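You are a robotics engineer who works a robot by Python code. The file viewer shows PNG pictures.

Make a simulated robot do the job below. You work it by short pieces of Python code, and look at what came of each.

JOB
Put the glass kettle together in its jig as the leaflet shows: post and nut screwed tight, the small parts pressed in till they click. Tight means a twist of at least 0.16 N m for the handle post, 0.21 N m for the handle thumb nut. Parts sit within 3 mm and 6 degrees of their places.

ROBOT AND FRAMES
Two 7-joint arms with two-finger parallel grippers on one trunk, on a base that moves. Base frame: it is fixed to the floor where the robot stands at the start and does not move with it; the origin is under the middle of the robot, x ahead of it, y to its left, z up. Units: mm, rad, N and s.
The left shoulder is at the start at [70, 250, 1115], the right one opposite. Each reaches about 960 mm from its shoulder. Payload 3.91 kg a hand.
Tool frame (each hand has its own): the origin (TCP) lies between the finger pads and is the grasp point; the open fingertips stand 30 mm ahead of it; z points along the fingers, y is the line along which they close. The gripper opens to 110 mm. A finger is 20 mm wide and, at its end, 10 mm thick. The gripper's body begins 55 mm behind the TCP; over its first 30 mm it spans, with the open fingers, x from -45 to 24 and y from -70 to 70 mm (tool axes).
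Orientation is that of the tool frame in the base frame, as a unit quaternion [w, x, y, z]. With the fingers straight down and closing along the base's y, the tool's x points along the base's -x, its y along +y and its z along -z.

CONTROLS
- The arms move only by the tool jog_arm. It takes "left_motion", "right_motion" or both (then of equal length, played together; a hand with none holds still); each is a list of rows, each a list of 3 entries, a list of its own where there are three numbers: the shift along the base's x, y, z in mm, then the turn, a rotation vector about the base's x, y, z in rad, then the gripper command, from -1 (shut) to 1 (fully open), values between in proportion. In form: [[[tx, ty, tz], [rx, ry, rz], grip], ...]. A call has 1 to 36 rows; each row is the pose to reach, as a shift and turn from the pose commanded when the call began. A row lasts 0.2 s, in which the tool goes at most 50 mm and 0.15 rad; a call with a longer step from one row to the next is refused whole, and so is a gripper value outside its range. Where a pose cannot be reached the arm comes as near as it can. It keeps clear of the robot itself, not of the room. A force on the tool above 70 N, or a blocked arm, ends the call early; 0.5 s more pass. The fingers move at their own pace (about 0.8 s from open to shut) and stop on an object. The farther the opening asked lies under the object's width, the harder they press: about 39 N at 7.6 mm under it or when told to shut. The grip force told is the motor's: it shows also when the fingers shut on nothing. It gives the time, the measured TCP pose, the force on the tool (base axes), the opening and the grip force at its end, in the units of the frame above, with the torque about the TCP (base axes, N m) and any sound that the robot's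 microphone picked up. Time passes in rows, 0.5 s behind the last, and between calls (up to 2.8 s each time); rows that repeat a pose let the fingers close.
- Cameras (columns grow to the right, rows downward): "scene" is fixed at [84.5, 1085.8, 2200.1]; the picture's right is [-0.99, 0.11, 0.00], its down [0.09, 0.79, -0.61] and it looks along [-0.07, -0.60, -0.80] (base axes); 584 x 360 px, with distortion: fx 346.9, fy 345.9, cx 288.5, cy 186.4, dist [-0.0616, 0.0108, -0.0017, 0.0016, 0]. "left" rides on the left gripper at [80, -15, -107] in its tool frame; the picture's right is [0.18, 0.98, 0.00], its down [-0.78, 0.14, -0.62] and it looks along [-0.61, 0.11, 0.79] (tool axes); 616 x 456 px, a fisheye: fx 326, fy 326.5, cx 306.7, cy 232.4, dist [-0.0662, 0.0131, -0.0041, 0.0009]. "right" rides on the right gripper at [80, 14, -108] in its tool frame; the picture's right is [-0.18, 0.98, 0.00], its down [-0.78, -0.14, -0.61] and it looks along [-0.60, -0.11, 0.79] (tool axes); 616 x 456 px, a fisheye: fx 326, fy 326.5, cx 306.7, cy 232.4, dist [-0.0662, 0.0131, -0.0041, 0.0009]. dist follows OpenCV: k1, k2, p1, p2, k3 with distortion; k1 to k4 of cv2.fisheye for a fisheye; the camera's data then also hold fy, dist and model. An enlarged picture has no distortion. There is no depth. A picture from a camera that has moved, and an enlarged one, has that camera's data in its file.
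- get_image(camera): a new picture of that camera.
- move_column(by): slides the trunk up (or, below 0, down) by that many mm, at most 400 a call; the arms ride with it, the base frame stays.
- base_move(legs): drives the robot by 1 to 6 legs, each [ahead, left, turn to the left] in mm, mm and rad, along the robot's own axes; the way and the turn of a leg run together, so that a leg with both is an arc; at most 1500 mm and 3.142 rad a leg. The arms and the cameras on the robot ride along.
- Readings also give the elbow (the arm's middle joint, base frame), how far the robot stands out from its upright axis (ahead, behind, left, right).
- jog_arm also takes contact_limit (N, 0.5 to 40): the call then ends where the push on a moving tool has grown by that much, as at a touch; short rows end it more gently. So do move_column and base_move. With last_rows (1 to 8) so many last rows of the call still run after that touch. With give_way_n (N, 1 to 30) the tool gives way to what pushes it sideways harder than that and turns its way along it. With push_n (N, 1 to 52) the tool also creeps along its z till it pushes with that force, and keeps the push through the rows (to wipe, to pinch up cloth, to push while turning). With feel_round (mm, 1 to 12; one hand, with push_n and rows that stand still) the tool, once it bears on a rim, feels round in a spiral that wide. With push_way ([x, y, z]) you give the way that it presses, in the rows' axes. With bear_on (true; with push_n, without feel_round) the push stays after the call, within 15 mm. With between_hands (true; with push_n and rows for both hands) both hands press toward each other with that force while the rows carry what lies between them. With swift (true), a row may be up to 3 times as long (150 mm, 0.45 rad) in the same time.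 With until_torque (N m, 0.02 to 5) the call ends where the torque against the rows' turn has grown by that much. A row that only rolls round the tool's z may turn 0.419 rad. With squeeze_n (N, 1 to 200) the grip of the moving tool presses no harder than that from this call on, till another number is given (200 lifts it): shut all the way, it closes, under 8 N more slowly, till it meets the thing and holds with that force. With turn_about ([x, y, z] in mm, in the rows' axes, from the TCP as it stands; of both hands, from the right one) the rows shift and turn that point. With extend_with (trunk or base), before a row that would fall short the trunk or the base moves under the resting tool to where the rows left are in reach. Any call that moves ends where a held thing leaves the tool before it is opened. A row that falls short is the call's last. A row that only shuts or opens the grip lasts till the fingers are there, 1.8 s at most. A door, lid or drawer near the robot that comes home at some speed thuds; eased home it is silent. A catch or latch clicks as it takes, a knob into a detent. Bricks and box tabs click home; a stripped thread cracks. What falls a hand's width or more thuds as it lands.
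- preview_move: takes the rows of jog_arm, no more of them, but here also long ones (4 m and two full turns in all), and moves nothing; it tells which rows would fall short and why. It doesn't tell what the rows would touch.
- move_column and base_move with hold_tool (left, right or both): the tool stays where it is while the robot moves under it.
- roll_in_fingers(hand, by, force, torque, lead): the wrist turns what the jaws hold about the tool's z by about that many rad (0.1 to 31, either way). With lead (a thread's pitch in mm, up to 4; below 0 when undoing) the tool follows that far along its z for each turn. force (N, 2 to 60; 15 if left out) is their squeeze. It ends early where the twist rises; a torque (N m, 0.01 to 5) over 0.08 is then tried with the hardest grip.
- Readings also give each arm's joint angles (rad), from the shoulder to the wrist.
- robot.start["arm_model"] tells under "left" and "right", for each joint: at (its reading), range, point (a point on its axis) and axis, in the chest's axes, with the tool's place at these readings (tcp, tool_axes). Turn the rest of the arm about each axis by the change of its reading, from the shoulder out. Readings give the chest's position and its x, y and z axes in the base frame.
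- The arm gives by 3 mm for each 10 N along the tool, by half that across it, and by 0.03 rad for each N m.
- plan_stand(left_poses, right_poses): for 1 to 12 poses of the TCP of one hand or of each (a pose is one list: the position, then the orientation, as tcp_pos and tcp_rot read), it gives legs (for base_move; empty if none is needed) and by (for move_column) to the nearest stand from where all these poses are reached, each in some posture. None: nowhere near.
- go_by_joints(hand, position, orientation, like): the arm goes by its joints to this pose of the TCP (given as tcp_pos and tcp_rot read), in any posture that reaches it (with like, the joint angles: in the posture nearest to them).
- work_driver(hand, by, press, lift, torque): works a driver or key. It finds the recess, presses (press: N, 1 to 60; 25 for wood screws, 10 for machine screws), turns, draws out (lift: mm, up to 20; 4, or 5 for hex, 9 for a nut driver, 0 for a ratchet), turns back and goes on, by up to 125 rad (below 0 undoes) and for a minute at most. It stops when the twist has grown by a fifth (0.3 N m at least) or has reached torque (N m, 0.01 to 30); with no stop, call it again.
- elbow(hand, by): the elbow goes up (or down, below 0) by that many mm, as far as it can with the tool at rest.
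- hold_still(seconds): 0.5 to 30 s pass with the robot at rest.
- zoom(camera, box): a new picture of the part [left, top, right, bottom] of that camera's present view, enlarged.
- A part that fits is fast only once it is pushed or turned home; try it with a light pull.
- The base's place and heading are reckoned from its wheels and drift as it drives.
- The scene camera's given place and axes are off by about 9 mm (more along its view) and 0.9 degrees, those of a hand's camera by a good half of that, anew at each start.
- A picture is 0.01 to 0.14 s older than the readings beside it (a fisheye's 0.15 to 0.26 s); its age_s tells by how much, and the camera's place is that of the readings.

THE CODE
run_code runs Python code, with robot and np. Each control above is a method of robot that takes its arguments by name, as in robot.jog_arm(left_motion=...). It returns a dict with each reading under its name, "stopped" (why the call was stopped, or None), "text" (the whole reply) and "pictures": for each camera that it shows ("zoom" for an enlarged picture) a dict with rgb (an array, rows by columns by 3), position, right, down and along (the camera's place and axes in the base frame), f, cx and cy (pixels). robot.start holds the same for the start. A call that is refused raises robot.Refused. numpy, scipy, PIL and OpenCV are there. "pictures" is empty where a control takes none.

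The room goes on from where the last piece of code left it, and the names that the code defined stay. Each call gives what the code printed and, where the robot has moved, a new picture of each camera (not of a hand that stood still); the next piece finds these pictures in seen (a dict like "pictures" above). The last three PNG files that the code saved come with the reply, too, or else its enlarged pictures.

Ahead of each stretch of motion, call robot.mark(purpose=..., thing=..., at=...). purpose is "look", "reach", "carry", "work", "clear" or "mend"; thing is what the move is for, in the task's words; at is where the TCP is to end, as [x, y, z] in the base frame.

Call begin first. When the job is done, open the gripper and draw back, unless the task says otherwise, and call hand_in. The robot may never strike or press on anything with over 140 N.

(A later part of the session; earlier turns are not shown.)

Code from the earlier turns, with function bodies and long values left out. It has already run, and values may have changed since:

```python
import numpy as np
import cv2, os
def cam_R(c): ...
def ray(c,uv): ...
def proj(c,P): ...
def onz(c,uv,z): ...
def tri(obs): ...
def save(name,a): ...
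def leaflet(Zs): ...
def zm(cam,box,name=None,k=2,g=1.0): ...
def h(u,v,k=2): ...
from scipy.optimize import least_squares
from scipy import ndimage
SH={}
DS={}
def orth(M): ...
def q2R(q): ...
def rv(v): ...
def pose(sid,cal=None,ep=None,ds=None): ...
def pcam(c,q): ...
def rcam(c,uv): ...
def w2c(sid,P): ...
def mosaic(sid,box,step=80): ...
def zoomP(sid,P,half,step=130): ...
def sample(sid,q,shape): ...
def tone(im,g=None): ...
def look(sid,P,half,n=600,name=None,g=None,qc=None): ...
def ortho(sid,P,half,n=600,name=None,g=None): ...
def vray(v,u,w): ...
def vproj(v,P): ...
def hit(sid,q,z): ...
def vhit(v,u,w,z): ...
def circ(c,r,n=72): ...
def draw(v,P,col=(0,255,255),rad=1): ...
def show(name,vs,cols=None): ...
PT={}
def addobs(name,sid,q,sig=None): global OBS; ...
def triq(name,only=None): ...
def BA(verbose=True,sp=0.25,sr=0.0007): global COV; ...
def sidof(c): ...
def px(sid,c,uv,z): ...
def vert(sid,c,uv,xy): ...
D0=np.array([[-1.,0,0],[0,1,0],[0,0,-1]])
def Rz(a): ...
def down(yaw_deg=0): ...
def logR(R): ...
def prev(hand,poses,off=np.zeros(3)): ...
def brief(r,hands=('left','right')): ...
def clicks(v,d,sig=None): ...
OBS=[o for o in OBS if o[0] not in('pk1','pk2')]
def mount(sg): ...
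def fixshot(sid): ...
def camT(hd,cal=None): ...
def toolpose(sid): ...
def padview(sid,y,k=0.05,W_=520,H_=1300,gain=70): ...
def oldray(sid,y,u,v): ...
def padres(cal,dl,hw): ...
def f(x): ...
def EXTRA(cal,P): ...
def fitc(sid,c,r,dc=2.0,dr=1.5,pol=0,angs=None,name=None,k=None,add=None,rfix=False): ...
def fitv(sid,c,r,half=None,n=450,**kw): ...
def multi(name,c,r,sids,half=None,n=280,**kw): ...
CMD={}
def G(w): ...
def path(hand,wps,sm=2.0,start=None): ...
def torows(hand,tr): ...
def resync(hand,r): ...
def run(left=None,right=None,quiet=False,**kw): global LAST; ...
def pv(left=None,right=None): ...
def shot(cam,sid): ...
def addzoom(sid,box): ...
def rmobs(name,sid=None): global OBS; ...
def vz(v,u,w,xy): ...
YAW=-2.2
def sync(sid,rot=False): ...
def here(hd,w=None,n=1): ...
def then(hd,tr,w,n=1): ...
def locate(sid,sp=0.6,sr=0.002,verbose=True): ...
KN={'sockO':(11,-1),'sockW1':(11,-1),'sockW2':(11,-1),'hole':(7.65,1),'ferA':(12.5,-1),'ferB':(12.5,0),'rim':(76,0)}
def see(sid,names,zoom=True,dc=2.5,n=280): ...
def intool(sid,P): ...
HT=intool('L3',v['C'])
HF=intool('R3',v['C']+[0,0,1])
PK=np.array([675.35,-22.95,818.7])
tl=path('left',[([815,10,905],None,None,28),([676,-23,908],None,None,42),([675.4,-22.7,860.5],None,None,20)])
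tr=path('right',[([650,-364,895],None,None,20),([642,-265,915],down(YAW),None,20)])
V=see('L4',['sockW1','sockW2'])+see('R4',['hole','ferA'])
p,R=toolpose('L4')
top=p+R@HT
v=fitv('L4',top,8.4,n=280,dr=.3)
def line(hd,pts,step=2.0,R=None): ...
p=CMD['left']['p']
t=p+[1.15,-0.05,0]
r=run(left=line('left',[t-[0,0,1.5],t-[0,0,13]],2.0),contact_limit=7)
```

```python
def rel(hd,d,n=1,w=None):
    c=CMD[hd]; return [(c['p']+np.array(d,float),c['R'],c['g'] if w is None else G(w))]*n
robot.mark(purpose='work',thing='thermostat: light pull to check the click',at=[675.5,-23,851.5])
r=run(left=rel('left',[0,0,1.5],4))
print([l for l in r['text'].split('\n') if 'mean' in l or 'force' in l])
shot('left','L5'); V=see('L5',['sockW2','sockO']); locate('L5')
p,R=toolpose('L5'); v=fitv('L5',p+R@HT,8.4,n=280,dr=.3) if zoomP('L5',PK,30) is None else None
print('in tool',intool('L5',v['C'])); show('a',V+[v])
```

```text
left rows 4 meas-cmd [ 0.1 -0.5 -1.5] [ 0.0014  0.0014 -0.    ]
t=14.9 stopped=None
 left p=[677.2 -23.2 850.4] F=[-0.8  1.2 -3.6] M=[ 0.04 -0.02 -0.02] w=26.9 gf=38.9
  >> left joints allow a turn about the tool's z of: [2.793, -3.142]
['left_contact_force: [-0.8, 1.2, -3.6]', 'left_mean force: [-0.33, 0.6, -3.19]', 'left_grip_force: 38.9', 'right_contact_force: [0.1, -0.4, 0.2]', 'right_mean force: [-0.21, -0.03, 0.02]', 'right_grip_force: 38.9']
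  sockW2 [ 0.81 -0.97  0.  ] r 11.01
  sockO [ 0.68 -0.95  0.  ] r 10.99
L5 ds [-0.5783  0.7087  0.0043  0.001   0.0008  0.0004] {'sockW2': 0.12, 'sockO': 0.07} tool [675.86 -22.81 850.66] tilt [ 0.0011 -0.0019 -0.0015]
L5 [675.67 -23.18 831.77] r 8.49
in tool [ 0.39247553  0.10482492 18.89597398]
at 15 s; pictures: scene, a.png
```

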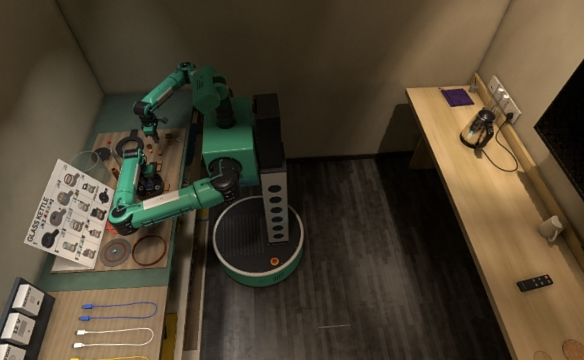

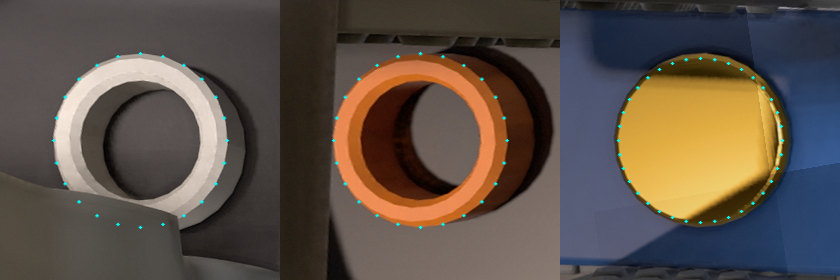

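```python
def mf(r,hd):
    return r.get(hd+'_mean force')
robot.mark(purpose='clear',thing='thermostat',at=[676,-23,851])
r=run(left=rel('left',[0,0,-1],1,38),quiet=True)
sync('L5')
robot.mark(purpose='carry',thing='first fuse to the near white socket (left hand goes on to the heater plate)',at=[636.3,-7.2,851])
tl=path('left',[([677,-22,925],None,None,30),([785,325,935],None,34,45),([792,333,900],None,None,25)])
tr=here('right',None,4)+path('right',[([636.3,-9,915],None,None,36),([636.3,-7.2,860.5],None,None,20)])
pv(tl,tr)
r=run(tl,tr)
shot('left','L6'); shot('right','R5')
```

```text
preview 16 rows: every row is in reach
left rows 16 meas-cmd [ 2.1 -0.5 -0.2] [-0.      0.     -0.0028]
right rows 16 meas-cmd [ 2.1 -0.5 -0.3] [0.002  0.002  0.0044]
t=19.7 stopped=None
 left p=[794.1 332.5 899.8] F=[ 0.5 -0.6  0.3] M=[-0.03  0.06  0.04] w=34.4 gf=0.1
 right p=[638.4  -7.7 860.2] F=[ 0.4 -0.5  0.1] M=[ 0.02  0.   -0.01] w=12.4 gf=38.8
  >> left joints allow a turn about the tool's z of: [2.094, -3.84] | right joints allow a turn about the tool's z of: [4.538, -1.396]
at 20 s; pictures: scene, right, left
```

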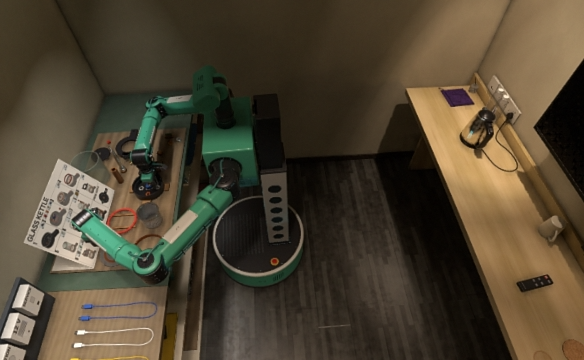

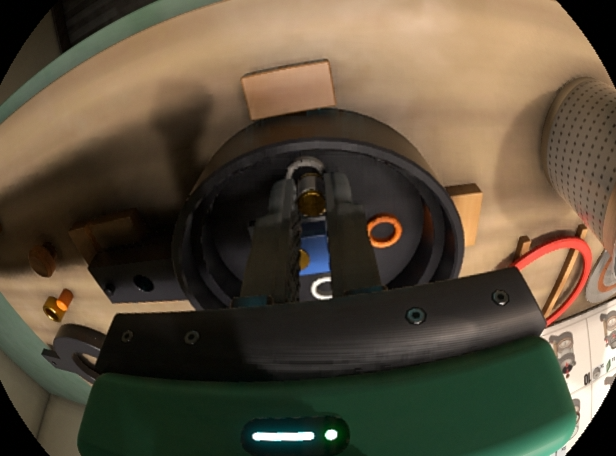

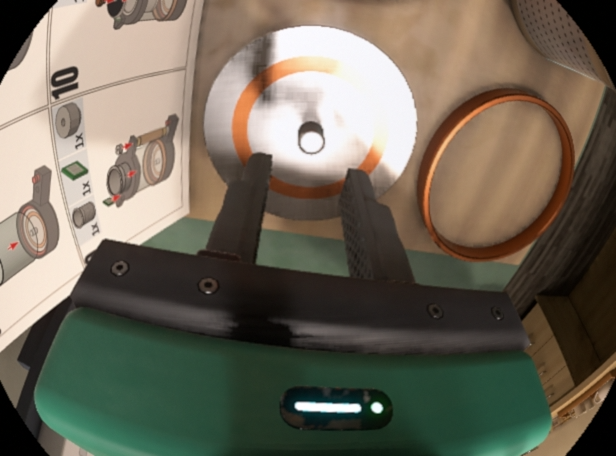

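```python
V=see('R5',['sockO','sockW1','sockW2','hole']); locate('R5')
p,R=toolpose('R5'); top=p+R@HF; zoomP('R5',top,14)
v=fitv('R5',top-[0,0,1],7,n=280,dr=.1,angs=[(-70,70),(130,230)]); V.append(v); print('in tool',intool('R5',v['C']+[0,0,1]))
bot=p+R@(HF+[0,0,19.2]); print('bottom',bot.round(2),'err',(PT['sockW1']-bot).round(2))
show('a',V,5)
v=look('R5',bot,16,700,'a'); draw(v,circ(bot+[0,0,.7],7,36)); draw(v,circ(PT['sockW1'],7.5,36),(255,0,0))
show('b',[v])
```

```text
sockO [-0.03 -2.66  0.  ] r 10.81
  sockW1 [-1.86 -2.43  0.  ] r 10.61
  sockW2 [ 0.34 -2.66  0.  ] r 11.11
  hole [ 0.36 -2.41  0.  ] r 7.46
R5 ds [ 0.9793  2.1005  0.1775  0.003   0.0024 -0.0011] {'sockO': 0.55, 'sockW1': 1.13, 'sockW2': 0.51, 'hole': 0.64} tool [638.36  -5.34 859.9 ] tilt [0.0048 0.0031 0.0045]
R5 [636.79  -5.06 841.2 ] r 7.10
in tool [ 1.52893419  0.14435534 17.70651867]
bottom [637.27  -4.96 823.  ] err [-1.97 -2.24 -4.45]
at 20 s; pictures: a.png, b.png
```

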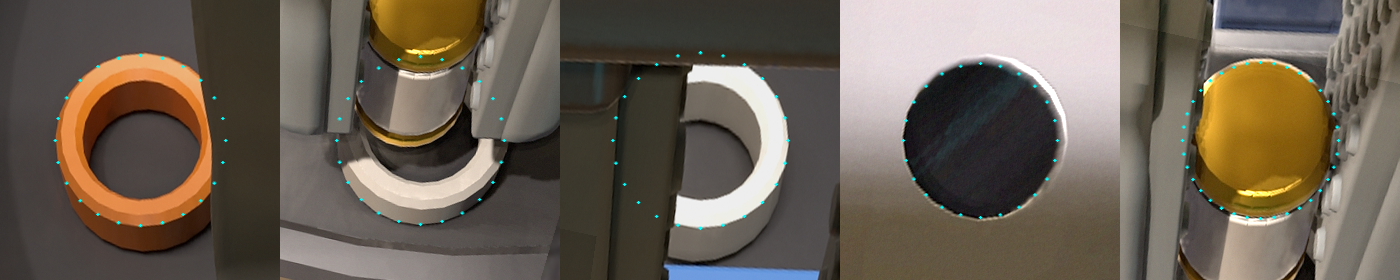

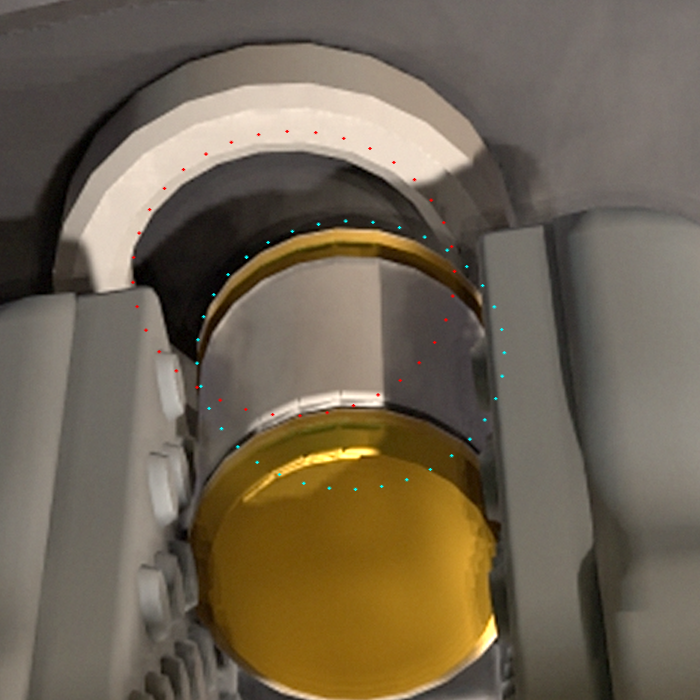

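```python
def fitm(sid,c,prof,dc=4.0,add=None,R=None,angs=None,k=None):
    "centre of a stack of circles prof=[(r,dz,pol)] about the vertical through c"
    c=np.array(c,float); p,_=pose(sid); rm=max(a[0] for a in prof)
    a=np.radians(np.arange(0,360,3.) if angs is None else np.concatenate([np.arange(a0,a1,2.) for a0,a1 in angs])); ca,sa=np.cos(a),np.sin(a)
    pts=[];nr=[];po=[];sc=[]
    for pr in prof:
        r_,dz,pol=pr[:3]; aa=a if len(pr)<4 else np.radians(np.concatenate([np.arange(a0,a1,3.) for a0,a1 in pr[3]]))
        n_=np.c_[np.cos(aa),np.sin(aa)]; s=(p[2]-c[2])/(p[2]-c[2]-dz)
        pts.append(p[:2]+(c[:2]+r_*n_-p[:2])*s-c[:2]); nr.append(n_); po+=[pol]*len(aa); sc+=[s]*len(aa)
    pts=np.vstack(pts); nr=np.vstack(nr); po=np.array(po); sc=np.array(sc)
    half=np.abs(pts).max()+dc+2; k=k or max(0.05,half/400); n=int(2*half/k)//2*2; k=2*half/n
    gx,gy=np.meshgrid(np.arange(n)-n/2,np.arange(n)-n/2)
    Wp=np.stack([c[0]-gy*k,c[1]-gx*k,np.full(gx.shape,c[2])],-1).reshape(-1,3)
    im=np.log(np.maximum(sample(sid,w2c(sid,Wp),(n,n)),0)+12); sm=max(1.0,np.linalg.norm(p-c)/1500/k*0.9)
    Gx=np.stack([-ndimage.gaussian_filter(im[...,i],sm,order=(1,0)) for i in range(3)],-1)
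    Gy=np.stack([-ndimage.gaussian_filter(im[...,i],sm,order=(0,1)) for i in range(3)],-1)
    def score(X):
        out=[]
        for i in range(0,len(X),3000):
            x=X[i:i+3000,0:1]*sc+pts[:,0]; y=X[i:i+3000,1:2]*sc+pts[:,1]
            u=(n/2-y/k).astype(np.float32); v=(n/2-x/k).astype(np.float32)
            gx_=cv2.remap(Gx,u,v,cv2.INTER_LINEAR); gy_=cv2.remap(Gy,u,v,cv2.INTER_LINEAR)
            g=gx_*nr[:,0:1]+gy_*nr[:,1:2]; t=np.linalg.norm(-gx_*nr[:,1:2]+gy_*nr[:,0:1],axis=-1)
            g=np.where(po==0,np.linalg.norm(g,axis=-1),np.maximum(po*g.sum(-1)/1.7,0))
            out.append(np.sqrt(np.maximum(g-t,0)).mean(1))
        return np.concatenate(out)
    st=max(k*sm*0.8,dc/45); o=np.arange(-dc,dc+1e-6,st); g=np.stack(np.meshgrid(o,o),-1).reshape(-1,2); b=g[score(g).argmax()]
    for it in range(2):
        o=np.linspace(-st,st,9); g=b+np.stack(np.meshgrid(o,o),-1).reshape(-1,2); b=g[score(g).argmax()]; st/=4
    C=c+[b[0],b[1],0]
    if add: addobs(add,sid,w2c(sid,C)[0],0.0003 if SH[sid]['cam']=='scene' else 0.0006)
    return C
def fitmv(sid,c,prof,n=280,half=None,**kw):
    C=fitm(sid,c,prof,**kw); rm=max(a[0] for a in prof); v=ortho(sid,C,half or rm*1.25+4,n)
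    for a in prof: draw(v,circ(C+[0,0,a[1]],a[0],24))
    v['C']=C; return v
SOCK=[(11,0,-1),(7.45,-0.4,1)]
KN={'sockO':SOCK,'sockW1':SOCK,'sockW2':SOCK,'hole':[(7.65,0,1)],'ferA':[(12.5,0,0),(10.8,0,0)],'ferB':[(12.5,0,0),(10.8,0,0)],'rim':[(76,0,0)]}
def see(sid,names,zoom=True,dc=4.5,n=280):
    vs=[]
    for k in names:
        if zoom: zoomP(sid,PT[k],KN[k][0][0]+6)
        v=fitmv(sid,PT[k],KN[k],n=n,dc=dc,add=k); vs.append(v); print(' ',k,(v['C']-PT[k]).round(2),end='')
    print(); return vs
def toolview(sid,c,half,n=500,name=None,g=None):
    "plane across the tool's z through c (tool axes); up = tool -x, left = tool +y"
    T,Rc=camT(SH[sid]['cam']); k=2*half/n; gx,gy=np.meshgrid(np.arange(n)-n/2,np.arange(n)-n/2)
    P=np.stack([c[0]+gy*k,c[1]-gx*k,np.full(gx.shape,c[2])],-1).reshape(-1,3)
    return tone(sample(sid,(P-T)@Rc,(n,n)),g)
V=see('R5',['sockO','sockW1','sockW2','hole'],zoom=False); locate('R5',sp=2.0)
V+=see('L5',['sockO'],zoom=False)
show('a',V,5)
show('b',[toolview(s,[1,0,18.7],14,700) for s in('R3','R5')])
```

```text
sockO [ 0.87 -0.46  0.  ]  sockW1 [ 1.04 -0.51  0.  ]  sockW2 [ 0.92 -0.48  0.  ]  hole [0.66 0.2  0.  ]
R5 ds [-0.4823  2.9122  0.2373  0.0005  0.0005 -0.0009] {'sockO': 0.11, 'sockW1': 0.08, 'sockW2': 0.14, 'hole': 0.07} tool [637.1   -4.77 860.15] tilt [0.0022 0.0012 0.0047]
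  sockO [-0.08  0.05  0.  ]
at 20 s; pictures: a.png, b.png
```

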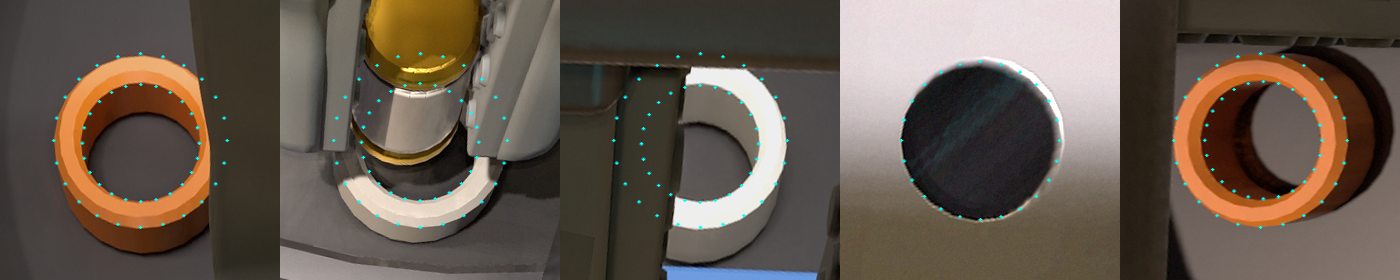

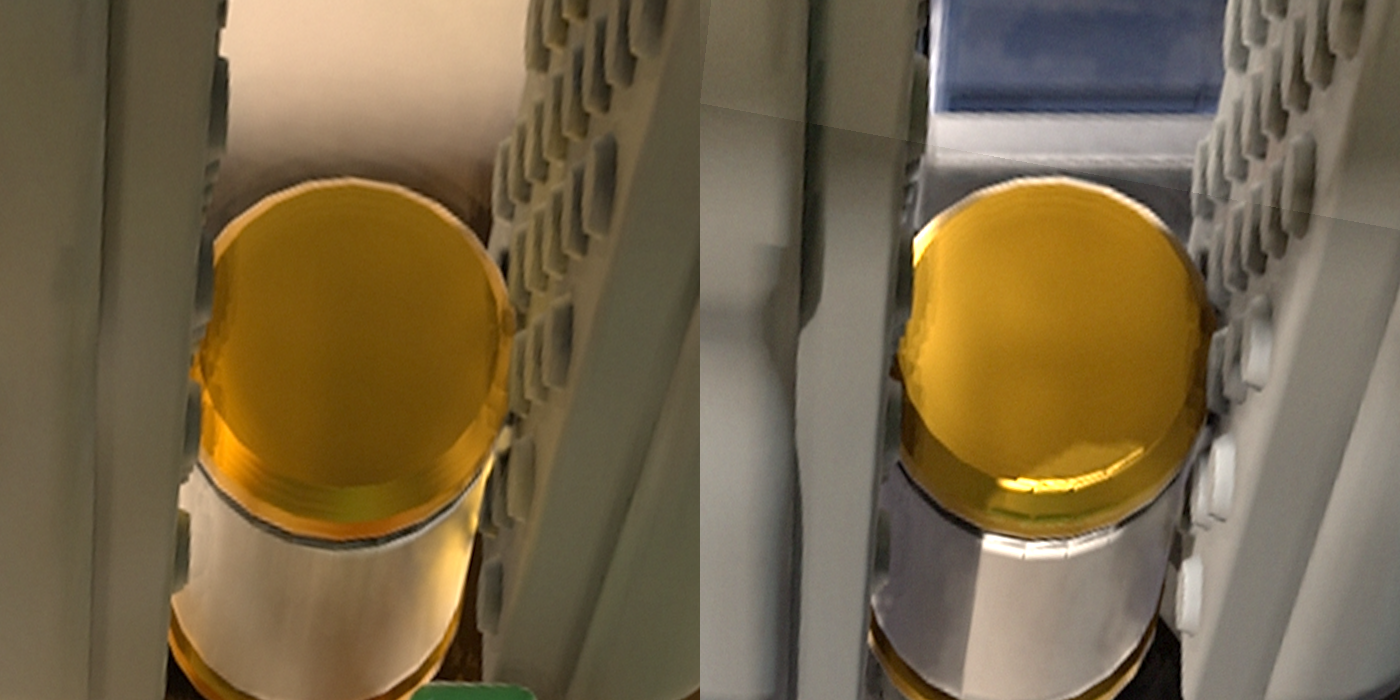

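```python
SOCK[:]=[(11,0,-1),(7.5,0.05,1)]
V=see('R5',['sockO','sockW1','sockW2','hole'],zoom=False,dc=1.5); locate('R5',sp=2.0)
HF=np.array([1.07,0.05,17.7])
p,R=toolpose('R5'); bot=p+R@(HF+[0,0,19.2]); e=PT['sockW1']-bot; print('bottom',bot.round(2),'err',e.round(2))
show('a',V,4)
assert np.abs(e[:2]).max()<4
sync('R5')
robot.mark(purpose='work',thing='first fuse: press into its socket',at=[636.3,-7.2,850.5])
p=CMD['right']['p']; t=p+[e[0],e[1],0]
r=run(right=line('right',[t-[0,0,1.0],t-[0,0,12.5]],2.0),contact_limit=8)
```

```text
sockO [-0.36  0.02  0.  ]  sockW1 [-0.12 -0.03  0.  ]  sockW2 [-0.15 -0.01  0.  ]  hole [-0.01  0.14  0.  ]
R5 ds [-0.4886  2.8331  0.3692  0.0011  0.0001 -0.0012] {'sockO': 0.12, 'sockW1': 0.05, 'sockW2': 0.08, 'hole': 0.08} tool [637.13  -4.8  860.3 ] tilt [0.0029 0.0008 0.0044]
bottom [636.03  -4.61 823.4 ] err [-0.74 -2.59 -4.85]
right rows 8 meas-cmd [ 1.2 -2.2  4.9] [ 0.004  -0.0001  0.0044]
t=22.1 stopped=stopped in row 8 (right hand): the force on the tool changed by as much as was asked; the commanded pose now lies on the row's line, as far along as the tool got
 right p=[637.6  -9.6 852.7] F=[-1.9  1.  -0.4] M=[0.05 0.04 0.04] w=12.4 gf=38.7
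  >> right joints allow a turn about the tool's z of: [4.712, -1.396] | heard: snap | stopped in row 8 (right hand): the force on the tool changed by as much as was asked; the commanded pose now lies on the row's line, as far along as the tool got
at 22 s; pictures: scene, right, a.png
```

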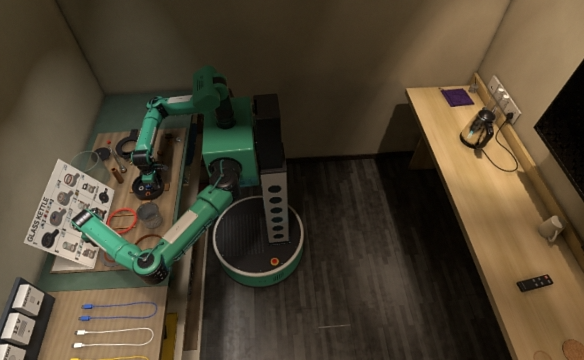

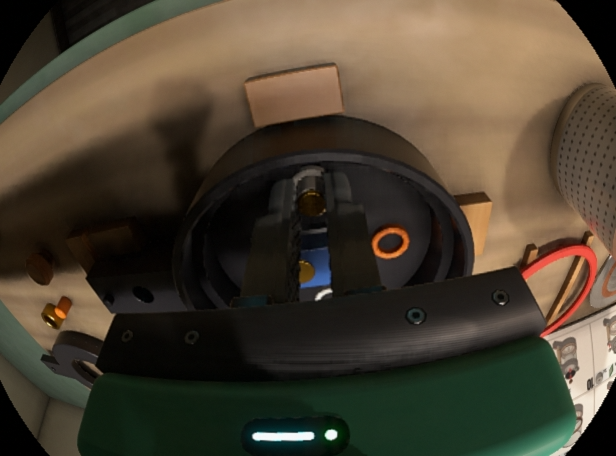

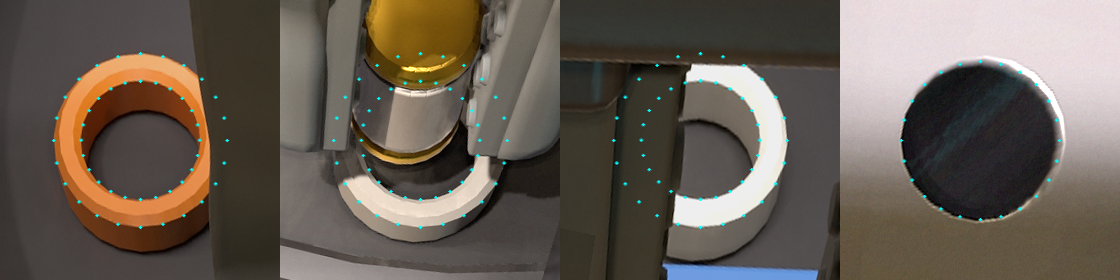

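```python
r=run(right=rel('right',[0,0,1.5],4)); print('mean',mf(r,'right'))
shot('right','R6'); V=see('R6',['sockO','sockW1','hole']); locate('R6',sp=2.0)
p,R=toolpose('R6'); print('bottom',(p+R@(HF+[0,0,19.2])).round(2)); zoomP('R6',p+R@HF,14)
show('a',V,4); show('b',[toolview(s,[4,0,18.7],16,700) for s in('R5','R6')])
```

```text
right rows 4 meas-cmd [ 0.5 -0.4 -1.1] [0.002 0.002 0.   ]
t=22.9 stopped=None
 right p=[638.1 -10.  853.1] F=[-0.2  1.9 -2.2] M=[0.17 0.07 0.02] w=12.4 gf=39.3
  >> right joints allow a turn about the tool's z of: [4.712, -1.396]
mean [-1.62, 2.59, -2.37]
  sockO [ 1.65 -1.66  0.  ]  sockW1 [ 1.77 -1.78  0.  ]  hole [ 1.91 -1.71  0.  ]
R6 ds [-1.7342  1.7154  0.0264  0.0005  0.0001 -0.0008] {'sockO': 0.05, 'sockW1': 0.06, 'hole': 0.03} tool [635.46  -7.46 852.08] tilt [0.003  0.0034 0.0004]
bottom [634.27  -7.11 815.18]
at 23 s; pictures: scene, a.png, b.png
```

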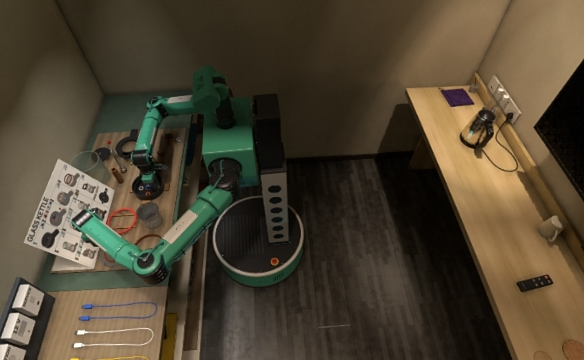

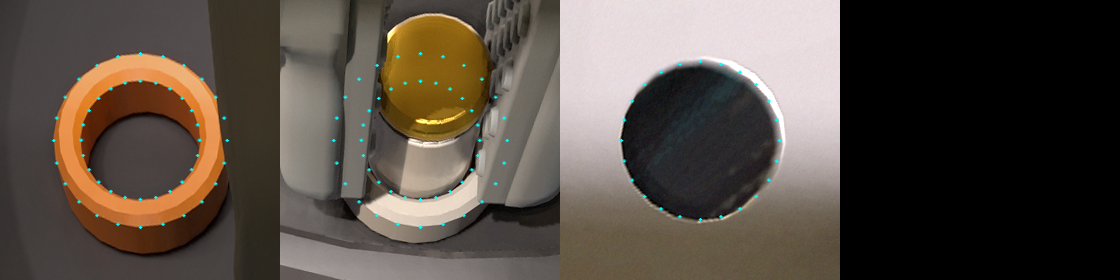

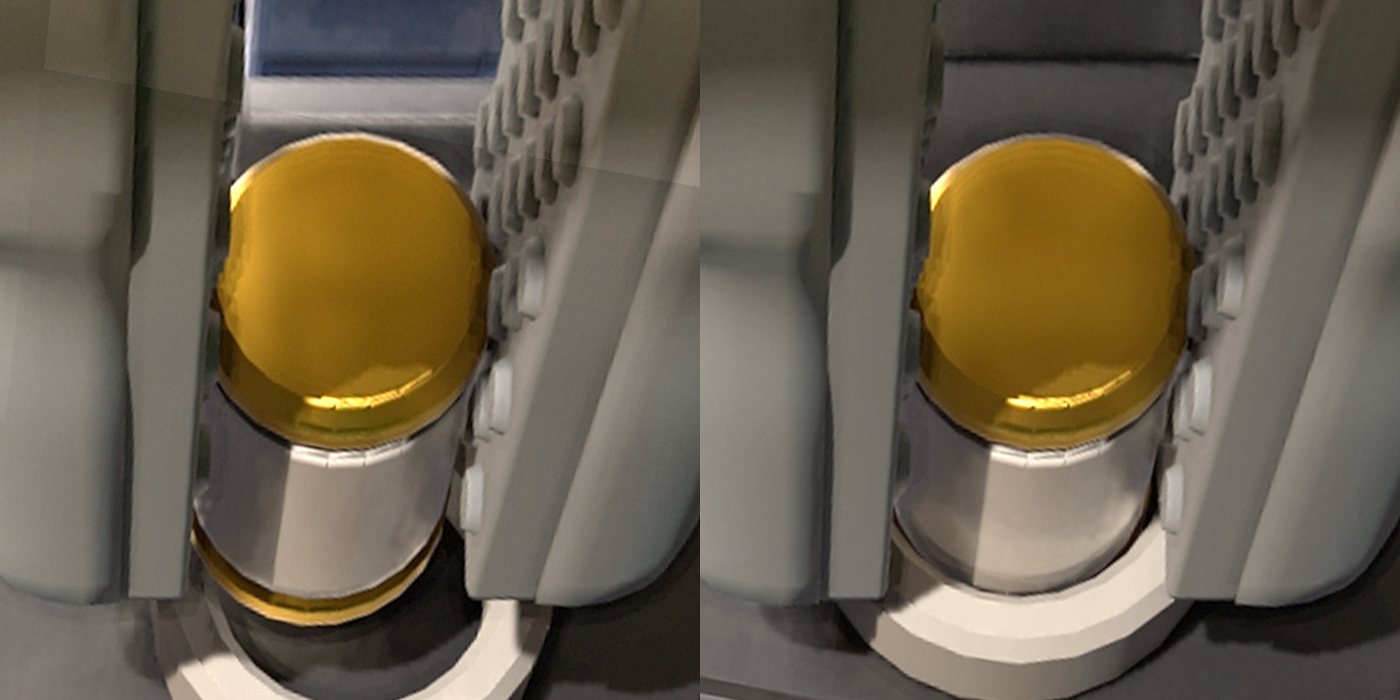

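```python
def ori(yaw,lean=0): return Rz(np.radians(yaw))@rv([0,-np.radians(lean),0])@D0
def tcp_for(P,R,t): return np.array(P,float)-R@np.array(t,float)
robot.mark(purpose='clear',thing='first fuse',at=[636,-7,852])
r=run(right=rel('right',[0,0,-1],1,24),quiet=True)
sync('R6')
RB=ori(20,16); gB=tcp_for([*PT['fuseB'][:2],818.5],RB,[1.5,0,30]); print(PT['fuseB'],gB)
robot.mark(purpose='reach',thing='second fuse',at=gB.round(0).tolist())
tr=path('right',[([636,-8,905],None,None,28),(gB+[-8,3,62],RB,26,42),(gB+[0,0,40],None,None,20)])
if pv(None,tr):
    r=run(right=tr)
    shot('right','R7')
```

```text
[ 795.19912659 -188.33642917  826.07108387] [ 788.7836307  -190.67147871  847.75130691]
preview 11 rows: every row is in reach
right rows 11 meas-cmd [ 1.4 -2.8 -1. ] [-0.0026 -0.0004  0.0018]
t=26.3 stopped=None
 right p=[ 790.2 -193.5  886.8] F=[-0.3  0.4 -0.1] M=[ 0.    0.   -0.02] w=24.6 gf=0.1
  >> right joints allow a turn about the tool's z of: [5.76, -0.524]
at 26 s; pictures: scene, right
```

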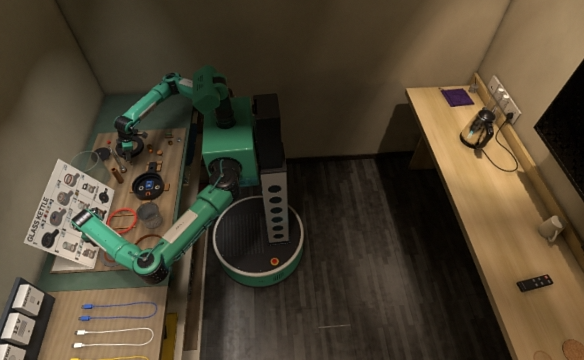

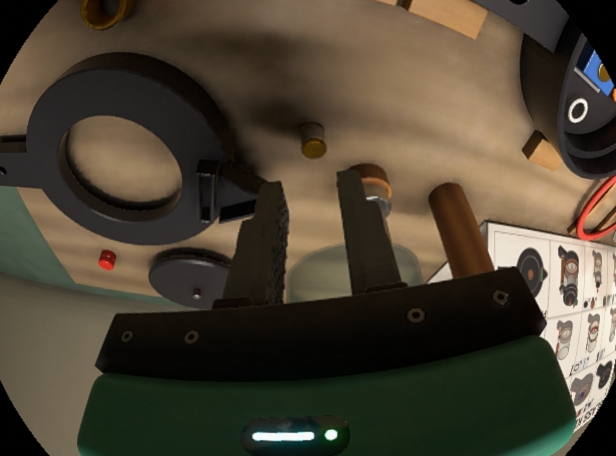

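```python
mosaic('R7',[0,40,270,320],80); mosaic('R7',[285,150,500,305],80)
V=see('R7',['sockW2','ferB']); 
zoomP('R7',PT['fuseB']-[0,0,8],16)
locate('R7',sp=2.0)
v=fitv('R7',PT['fuseB'],6.0,n=280,dr=.4,dc=3,add='fuseB'); V.append(v)
print(triq('fuseB'))
show('a',V,3)
P=triq('fuseB')[0]
v=look('R7',P-[0,0,8],20,700,'a'); draw(v,circ(v and V[-1]['C']-[0,0,1],7,36)); draw(v,circ(V[-1]['C']-[0,0,17],7,36),(255,0,0))
shot('scene','S2'); z=zm('scene',[95,105,175,175],None); 
show('b',[v]); save('c.png',cv2.resize(tone(z['rgb'].astype(float)),None,fx=2,fy=2,interpolation=cv2.INTER_CUBIC))
```

```text
sockW2 [ 0.52 -4.65  0.  ]  ferB [ 0.35 -0.41  0.  ]
R7 ds [-0.7942  1.5212  2.0362  0.0005  0.0001  0.0007] {'sockW2': 0.03, 'ferB': 0.01} tool [ 788.69 -192.5   887.95] tilt [-0.0035  0.0001  0.0031]
R7 [ 796.46 -186.58  826.07] r 6.15
(array([ 794.73521389, -187.76077427,  826.83849379]), {'L0': 2.12, 'S0': 0.58, 'R0': 0.56, 'S1': 0.49, 'L1': 0.64, 'R7': 1.25})
at 26 s; pictures: a.png, b.png, c.png
```

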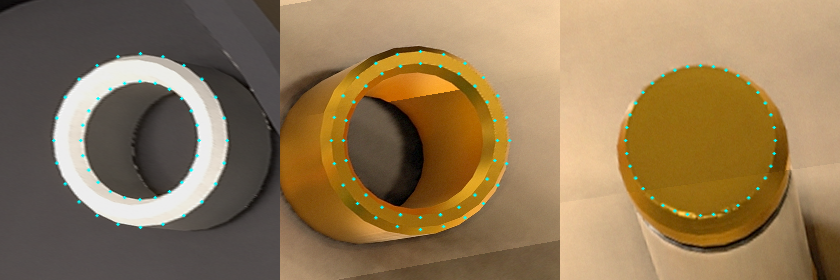

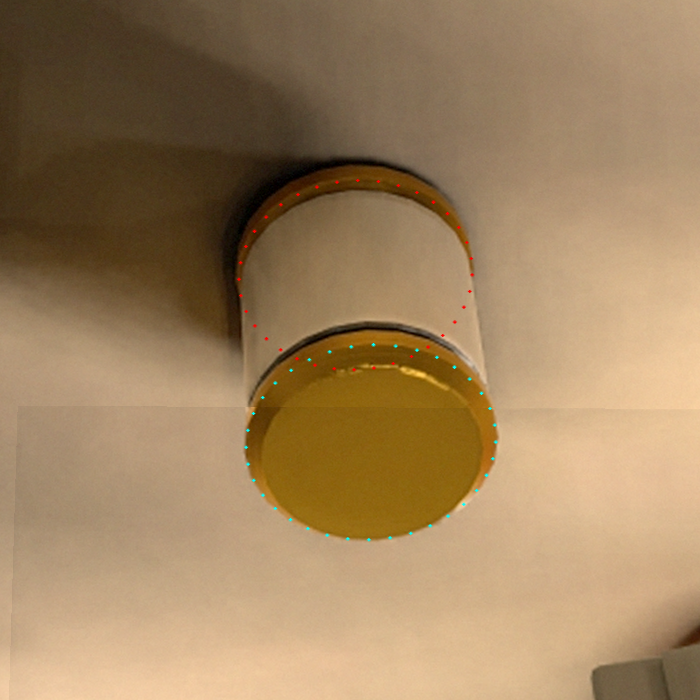

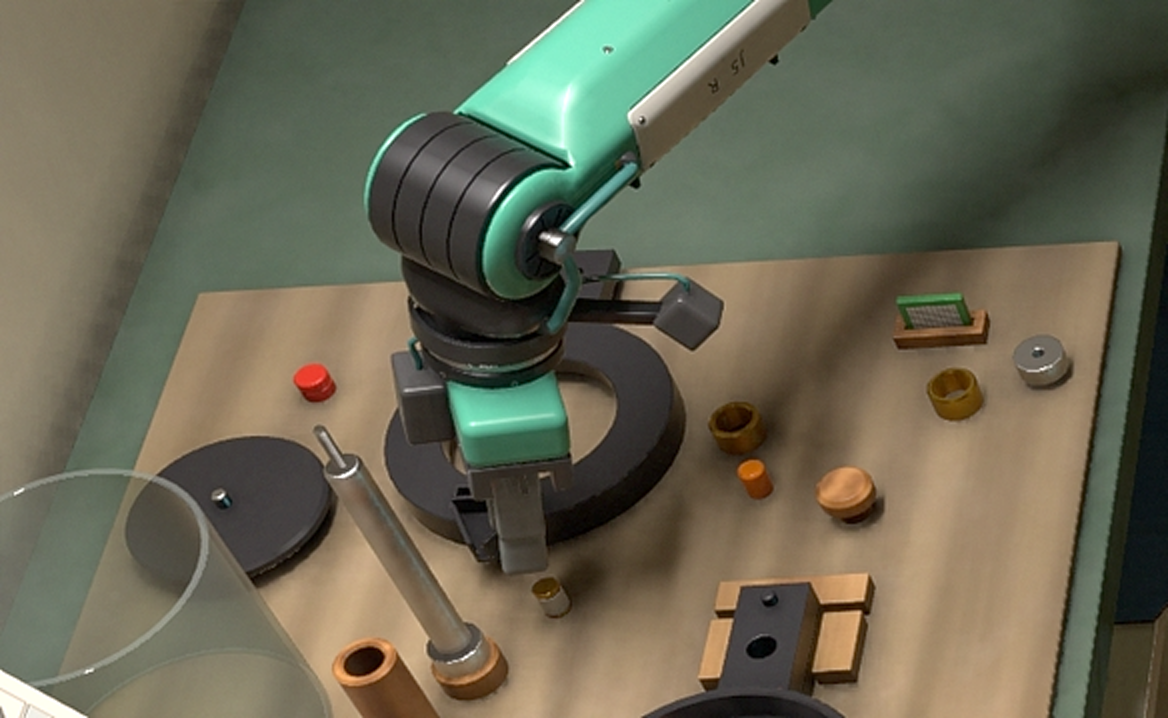

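```python
V=see('R7',['sockW2','ferB'],zoom=False); locate('R7',sp=2.0)
q=[o for o in OBS if o[0]=='fuseB' and o[1]=='R7'][0][2]
FB=hit('R7',q,828.4); print(FB)
sync('R7')
gB=tcp_for([*FB[:2],819.0],RB,[1.5,0,30]); print(gB)
r=run(right=path('right',[(gB,None,None,15)]))
r=run(right=here('right',0))
shot('right','R8'); zoomP('R8',FB-[0,0,8],16); V=see('R8',['ferB'])
locate('R8',sp=2.0)
v=fitv('R8',FB,6.0,n=280,dr=.3,dc=3); 
b=look('R8',FB-[0,0,8],20,700,'a'); draw(b,circ(v['C']-[0,0,1],7,36)); draw(b,circ(v['C']-[0,0,19],7,36),(255,0,0))
print(intool('R8',v['C']),intool('R8',v['C']-[0,0,20]))
show('a',V+[v]); show('b',[b])
```

```text
sockW2 [-0.   -0.24  0.  ]  ferB [0.15 0.18 0.  ]
R7 ds [-0.494  -0.6633  1.129   0.0074  0.0028  0.0009] {'fuseB': 0.43, 'sockW2': 0.46, 'ferB': 0.23} tool [ 788.78 -194.13  886.93] tilt [0.0034 0.0028 0.0033]
[ 793.76958781 -188.51176801  828.4       ]
[ 787.35409192 -190.84681756  848.25130691]
right rows 5 meas-cmd [1.1 0.1 0.2] [-0.0022 -0.0023  0.0017]
t=27.7 stopped=None
 right p=[ 788.5 -190.7  848.5] F=[ 0.3 -0.3  0.6] M=[0.02 0.03 0.03] w=24.6 gf=0.1
  >> right joints allow a turn about the tool's z of: [5.934, -0.524]
right rows 1 meas-cmd [0.5 0.1 0.9] [-0.0023 -0.0004 -0.0002]
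t=28.2 stopped=None
 right p=[ 787.9 -190.7  849.2] F=[-0.1 -0.1  0.3] M=[-0.02 -0.01  0.  ] w=12.5 gf=39.0
  >> right joints allow a turn about the tool's z of: [5.934, -0.524]
  ferB [ 0.97 -0.01  0.  ]
R8 ds [-0.9021 -0.1196 -0.1543  0.      0.0001 -0.0001] {'ferB': 0.0} tool [ 786.62 -190.73  848.49] tilt [-0.003   0.0022  0.0021]
R8 [ 790.8  -189.01  828.4 ] r 6.31
[ 1.1315238   0.22306106 20.56503614] [ 6.58389552  0.26462031 39.80743504]
at 28 s; pictures: scene, right, a.png, b.png
```

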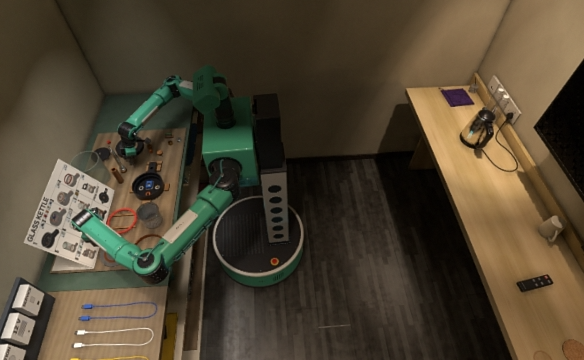

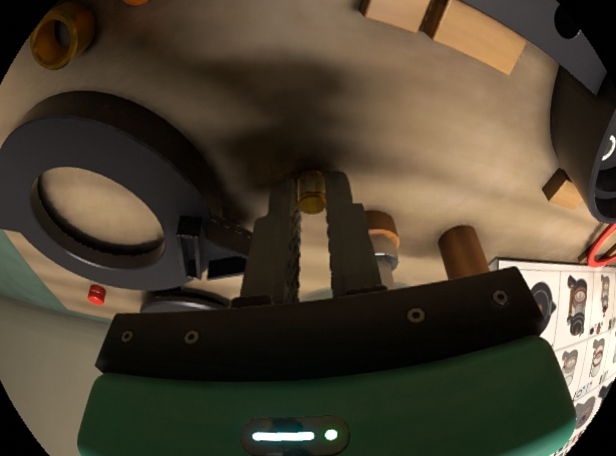

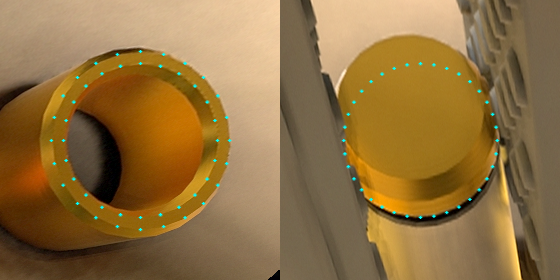

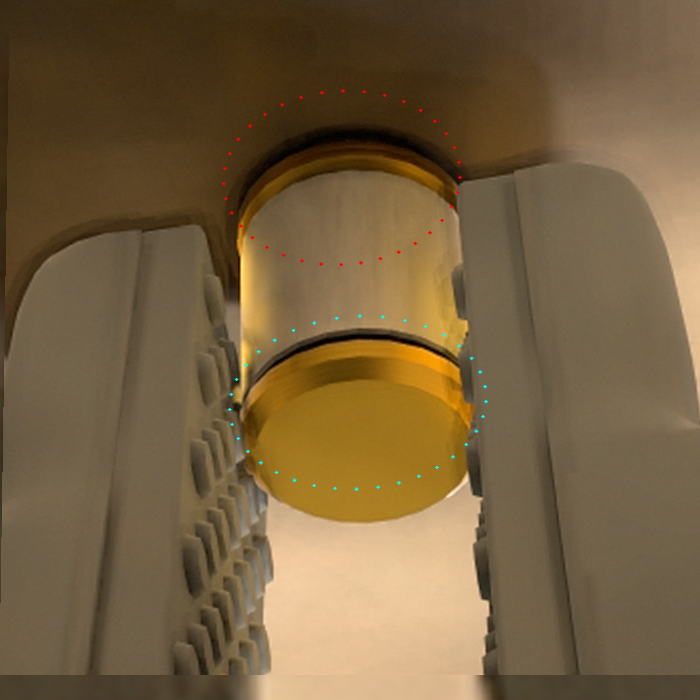

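```python
def azim(sid,c):
    p,_=pose(sid); return np.degrees(np.arctan2(p[1]-c[1],p[0]-c[0]))
def near(sid,c,w=60): a=azim(sid,c); return [(a-w,a+w)]
def far(sid,c,w=60): a=azim(sid,c)+180; return [(a-w,a+w)]
def fusefit(sid,c,dc=3):
    return fitmv(sid,c,[(6.04,0,0),(7,-1,0,far(sid,c,50)),(7,-18.2,0,near(sid,c,50))],n=350,half=24,dc=dc)
vs=[]
for z in(826.5,828,829.5):
    v=fusefit('R8',[793+(828-z)*1.0,-188.3,z]); vs.append(v); print(z,v['C'].round(2),intool('R8',v['C']).round(2))
show('a',vs)
```

```text
826.5 [ 795.66 -187.68  826.5 ] [-3.19 -0.2  23.76]
828 [ 794.01 -188.11  828.  ] [-1.96 -0.03 21.86]
829.5 [ 792.18 -188.39  829.5 ] [-0.63  0.33 19.92]
at 28 s; pictures: a.png
```

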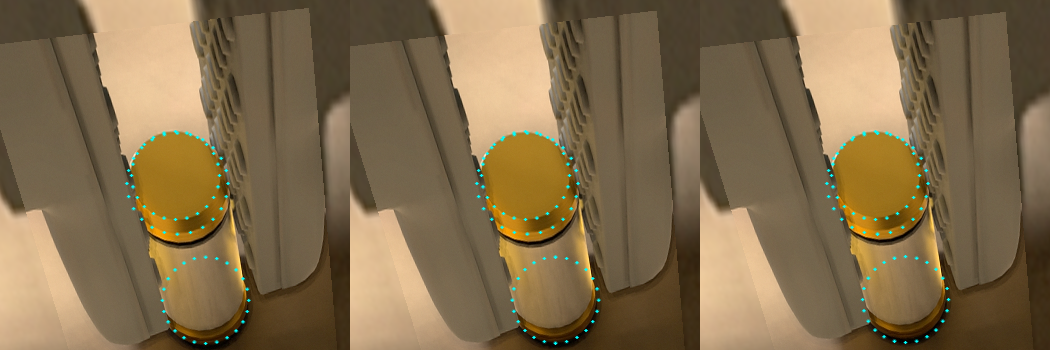

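```python
p,R=toolpose('R8'); HFB=np.array([-2.1,-0.06,22.05]); AX=R.T@np.array([0,0,-1.]); HB=HFB+19*AX; print(HB,AX)
sync('R8')
hov=tcp_for([*PT['sockW2'][:2],824.5],RB,HB); print(hov)
robot.mark(purpose='carry',thing='second fuse to the far white socket',at=(hov-[0,0,11]).round(0).tolist())
p=CMD['right']['p']
tr=path('right',[(p+[-6,-2,58],None,None,25),([hov[0],hov[1]-2,915],None,None,40),(hov,None,None,20)])
r=run(right=tr)
shot('right','R9'); V=see('R9',['sockO','sockW2','hole']); locate('R9',sp=2.0)
p,R=toolpose('R9'); bot=p+R@HB; zoomP('R9',bot+[0,0,8],16); e=PT['sockW2']-bot; print('bottom',bot.round(2),'err',e.round(2),'axis',(R@AX).round(4))
show('a',V,3)
v=look('R9',bot,18,700,'a'); draw(v,circ(bot+[0,0,.8],7,36)); draw(v,circ(p+R@HFB,6.04,36)); draw(v,circ(PT['sockW2'],7.5,36),(255,0,0))
shot('scene','S3'); zoomP('S3',bot,30); w=look('S3',bot,30,700,'b')
show('b',[v,w])
```

```text
[ 3.07975313 -0.02051871 40.33027896] [0.27261859 0.00207796 0.96211995]
[709.5953102  -13.47411497 864.11684736]
right rows 12 meas-cmd [3.6 1.  0.4] [-0.0039 -0.0026 -0.0005]
t=30.9 stopped=None
 right p=[713.2 -12.5 864.5] F=[ 0.2 -0.2 -0.3] M=[0.01 0.   0.  ] w=12.5 gf=39.0
  >> right joints allow a turn about the tool's z of: [5.411, -1.047]
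  sockO [-1.46 -3.63  0.  ]  sockW2 [-1.98 -2.16  0.  ]  hole [-0.84  1.42  0.  ]
R9 ds [-0.9873  1.5871  3.7709  0.0014  0.0005 -0.0024] {'sockO': 0.25, 'sockW2': 0.2, 'hole': 0.08} tool [710.78 -10.8  867.41] tilt [-0.0037  0.0012 -0.0013]
bottom [718.4   -8.18 827.78] err [-1.13 -2.52 -9.2 ] axis [ 0.001  -0.0007 -1.    ]
at 31 s; pictures: scene, right, a.png, b.png
```

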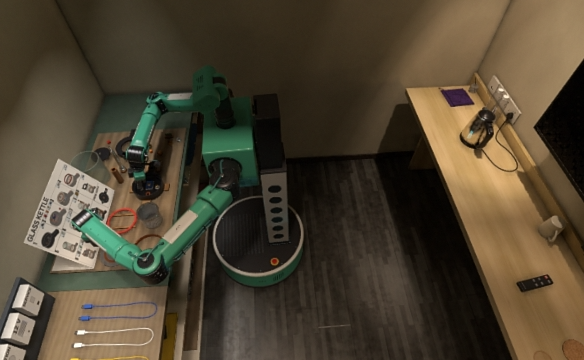

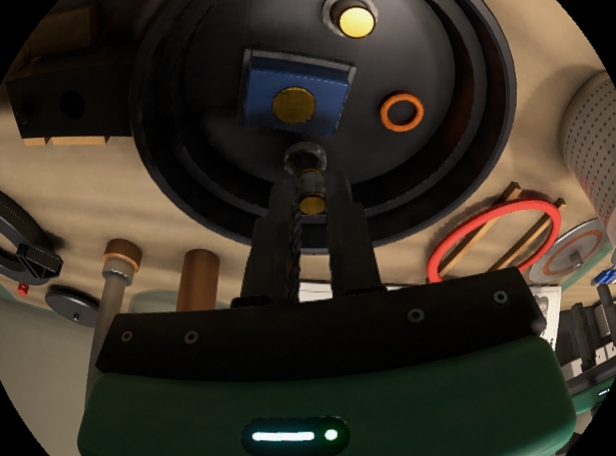

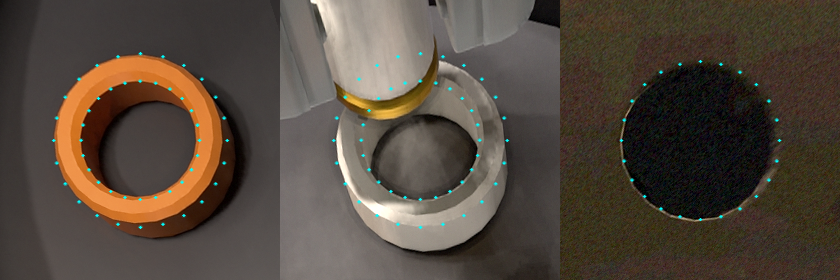

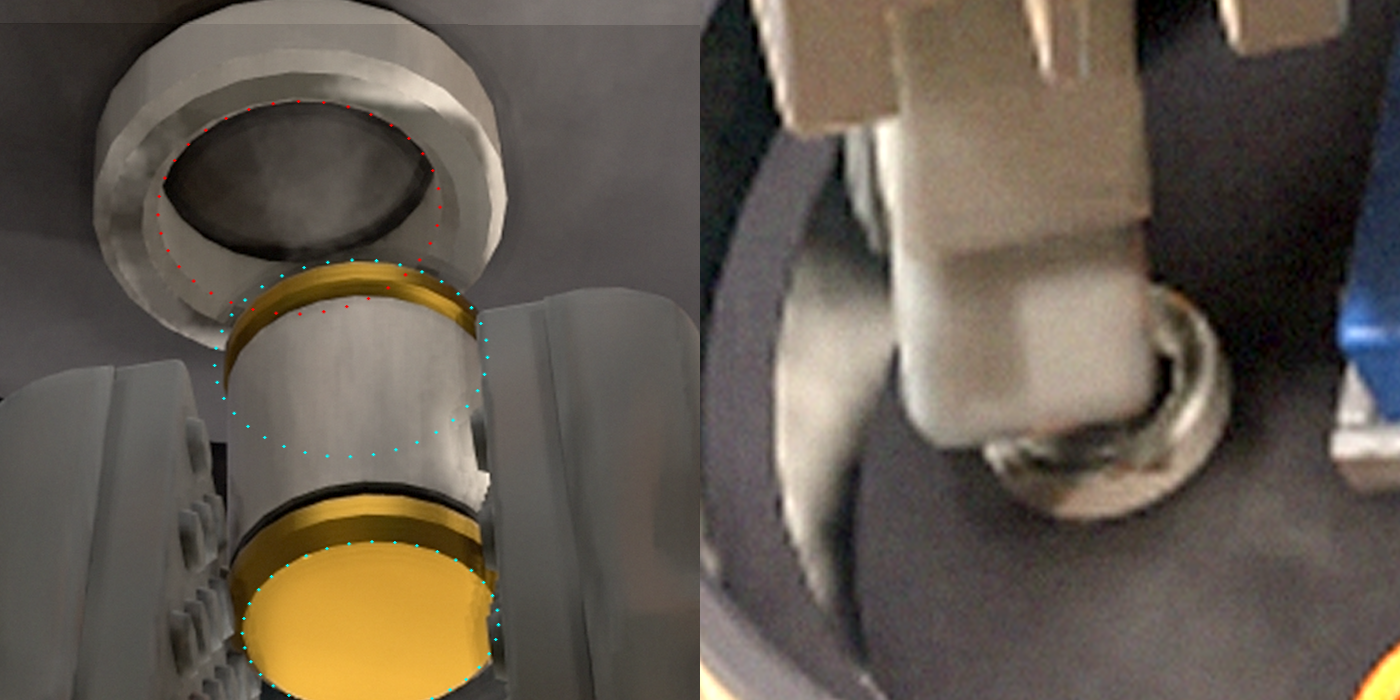

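```python
mosaic('R9',[125,0,520,260],90)
V=see('R9',['sockO','sockW2','hole'],zoom=False,dc=1.5); locate('R9',sp=3.0)
V=see('R9',['sockO','sockW2','hole'],zoom=False,dc=1.5); locate('R9',sp=3.0)
for k in('sockO','sockW2'): print(fitc('R9',PT[k],11,dc=.6,dr=.5,pol=-1))
v=ortho('R9',PT['rim'],90,900,'a'); draw(v,circ(PT['rim'],76)); draw(v,circ(PT['sockW1'],11,24)); draw(v,circ([675.4,-23,831.7],8.5,24)); draw(v,circ(PT['sockW1']+[0,0,14.1],6,24))
show('a',V,3); show('b',[v])
```

```text
sockO [-0.13  0.09  0.  ]  sockW2 [-0.02  0.05  0.  ]  hole [-0.14  0.25  0.  ]
R9 ds [-1.009   1.4583  3.8149  0.0008 -0.     -0.0014] {'sockO': 0.11, 'sockW2': 0.07, 'hole': 0.06} tool [710.77 -10.87 867.5 ] tilt [-0.0043  0.0007 -0.0003]
  sockO [-0.13 -0.03  0.  ]  sockW2 [ 0.07 -0.02  0.  ]  hole [0.04 0.02 0.  ]
R9 ds [-0.9957  1.4575  3.8141  0.0007 -0.     -0.0013] {'sockO': 0.1, 'sockW2': 0.06, 'hole': 0.06} tool [710.78 -10.87 867.49] tilt [-0.0043  0.0007 -0.0002]
(array([677.87060482,  28.9444562 , 818.72293182]), np.float64(10.940511822467547))
(array([717.39588292, -10.71211962, 818.57310118]), np.float64(10.974761756063623))
at 31 s; pictures: a.png, b.png
```

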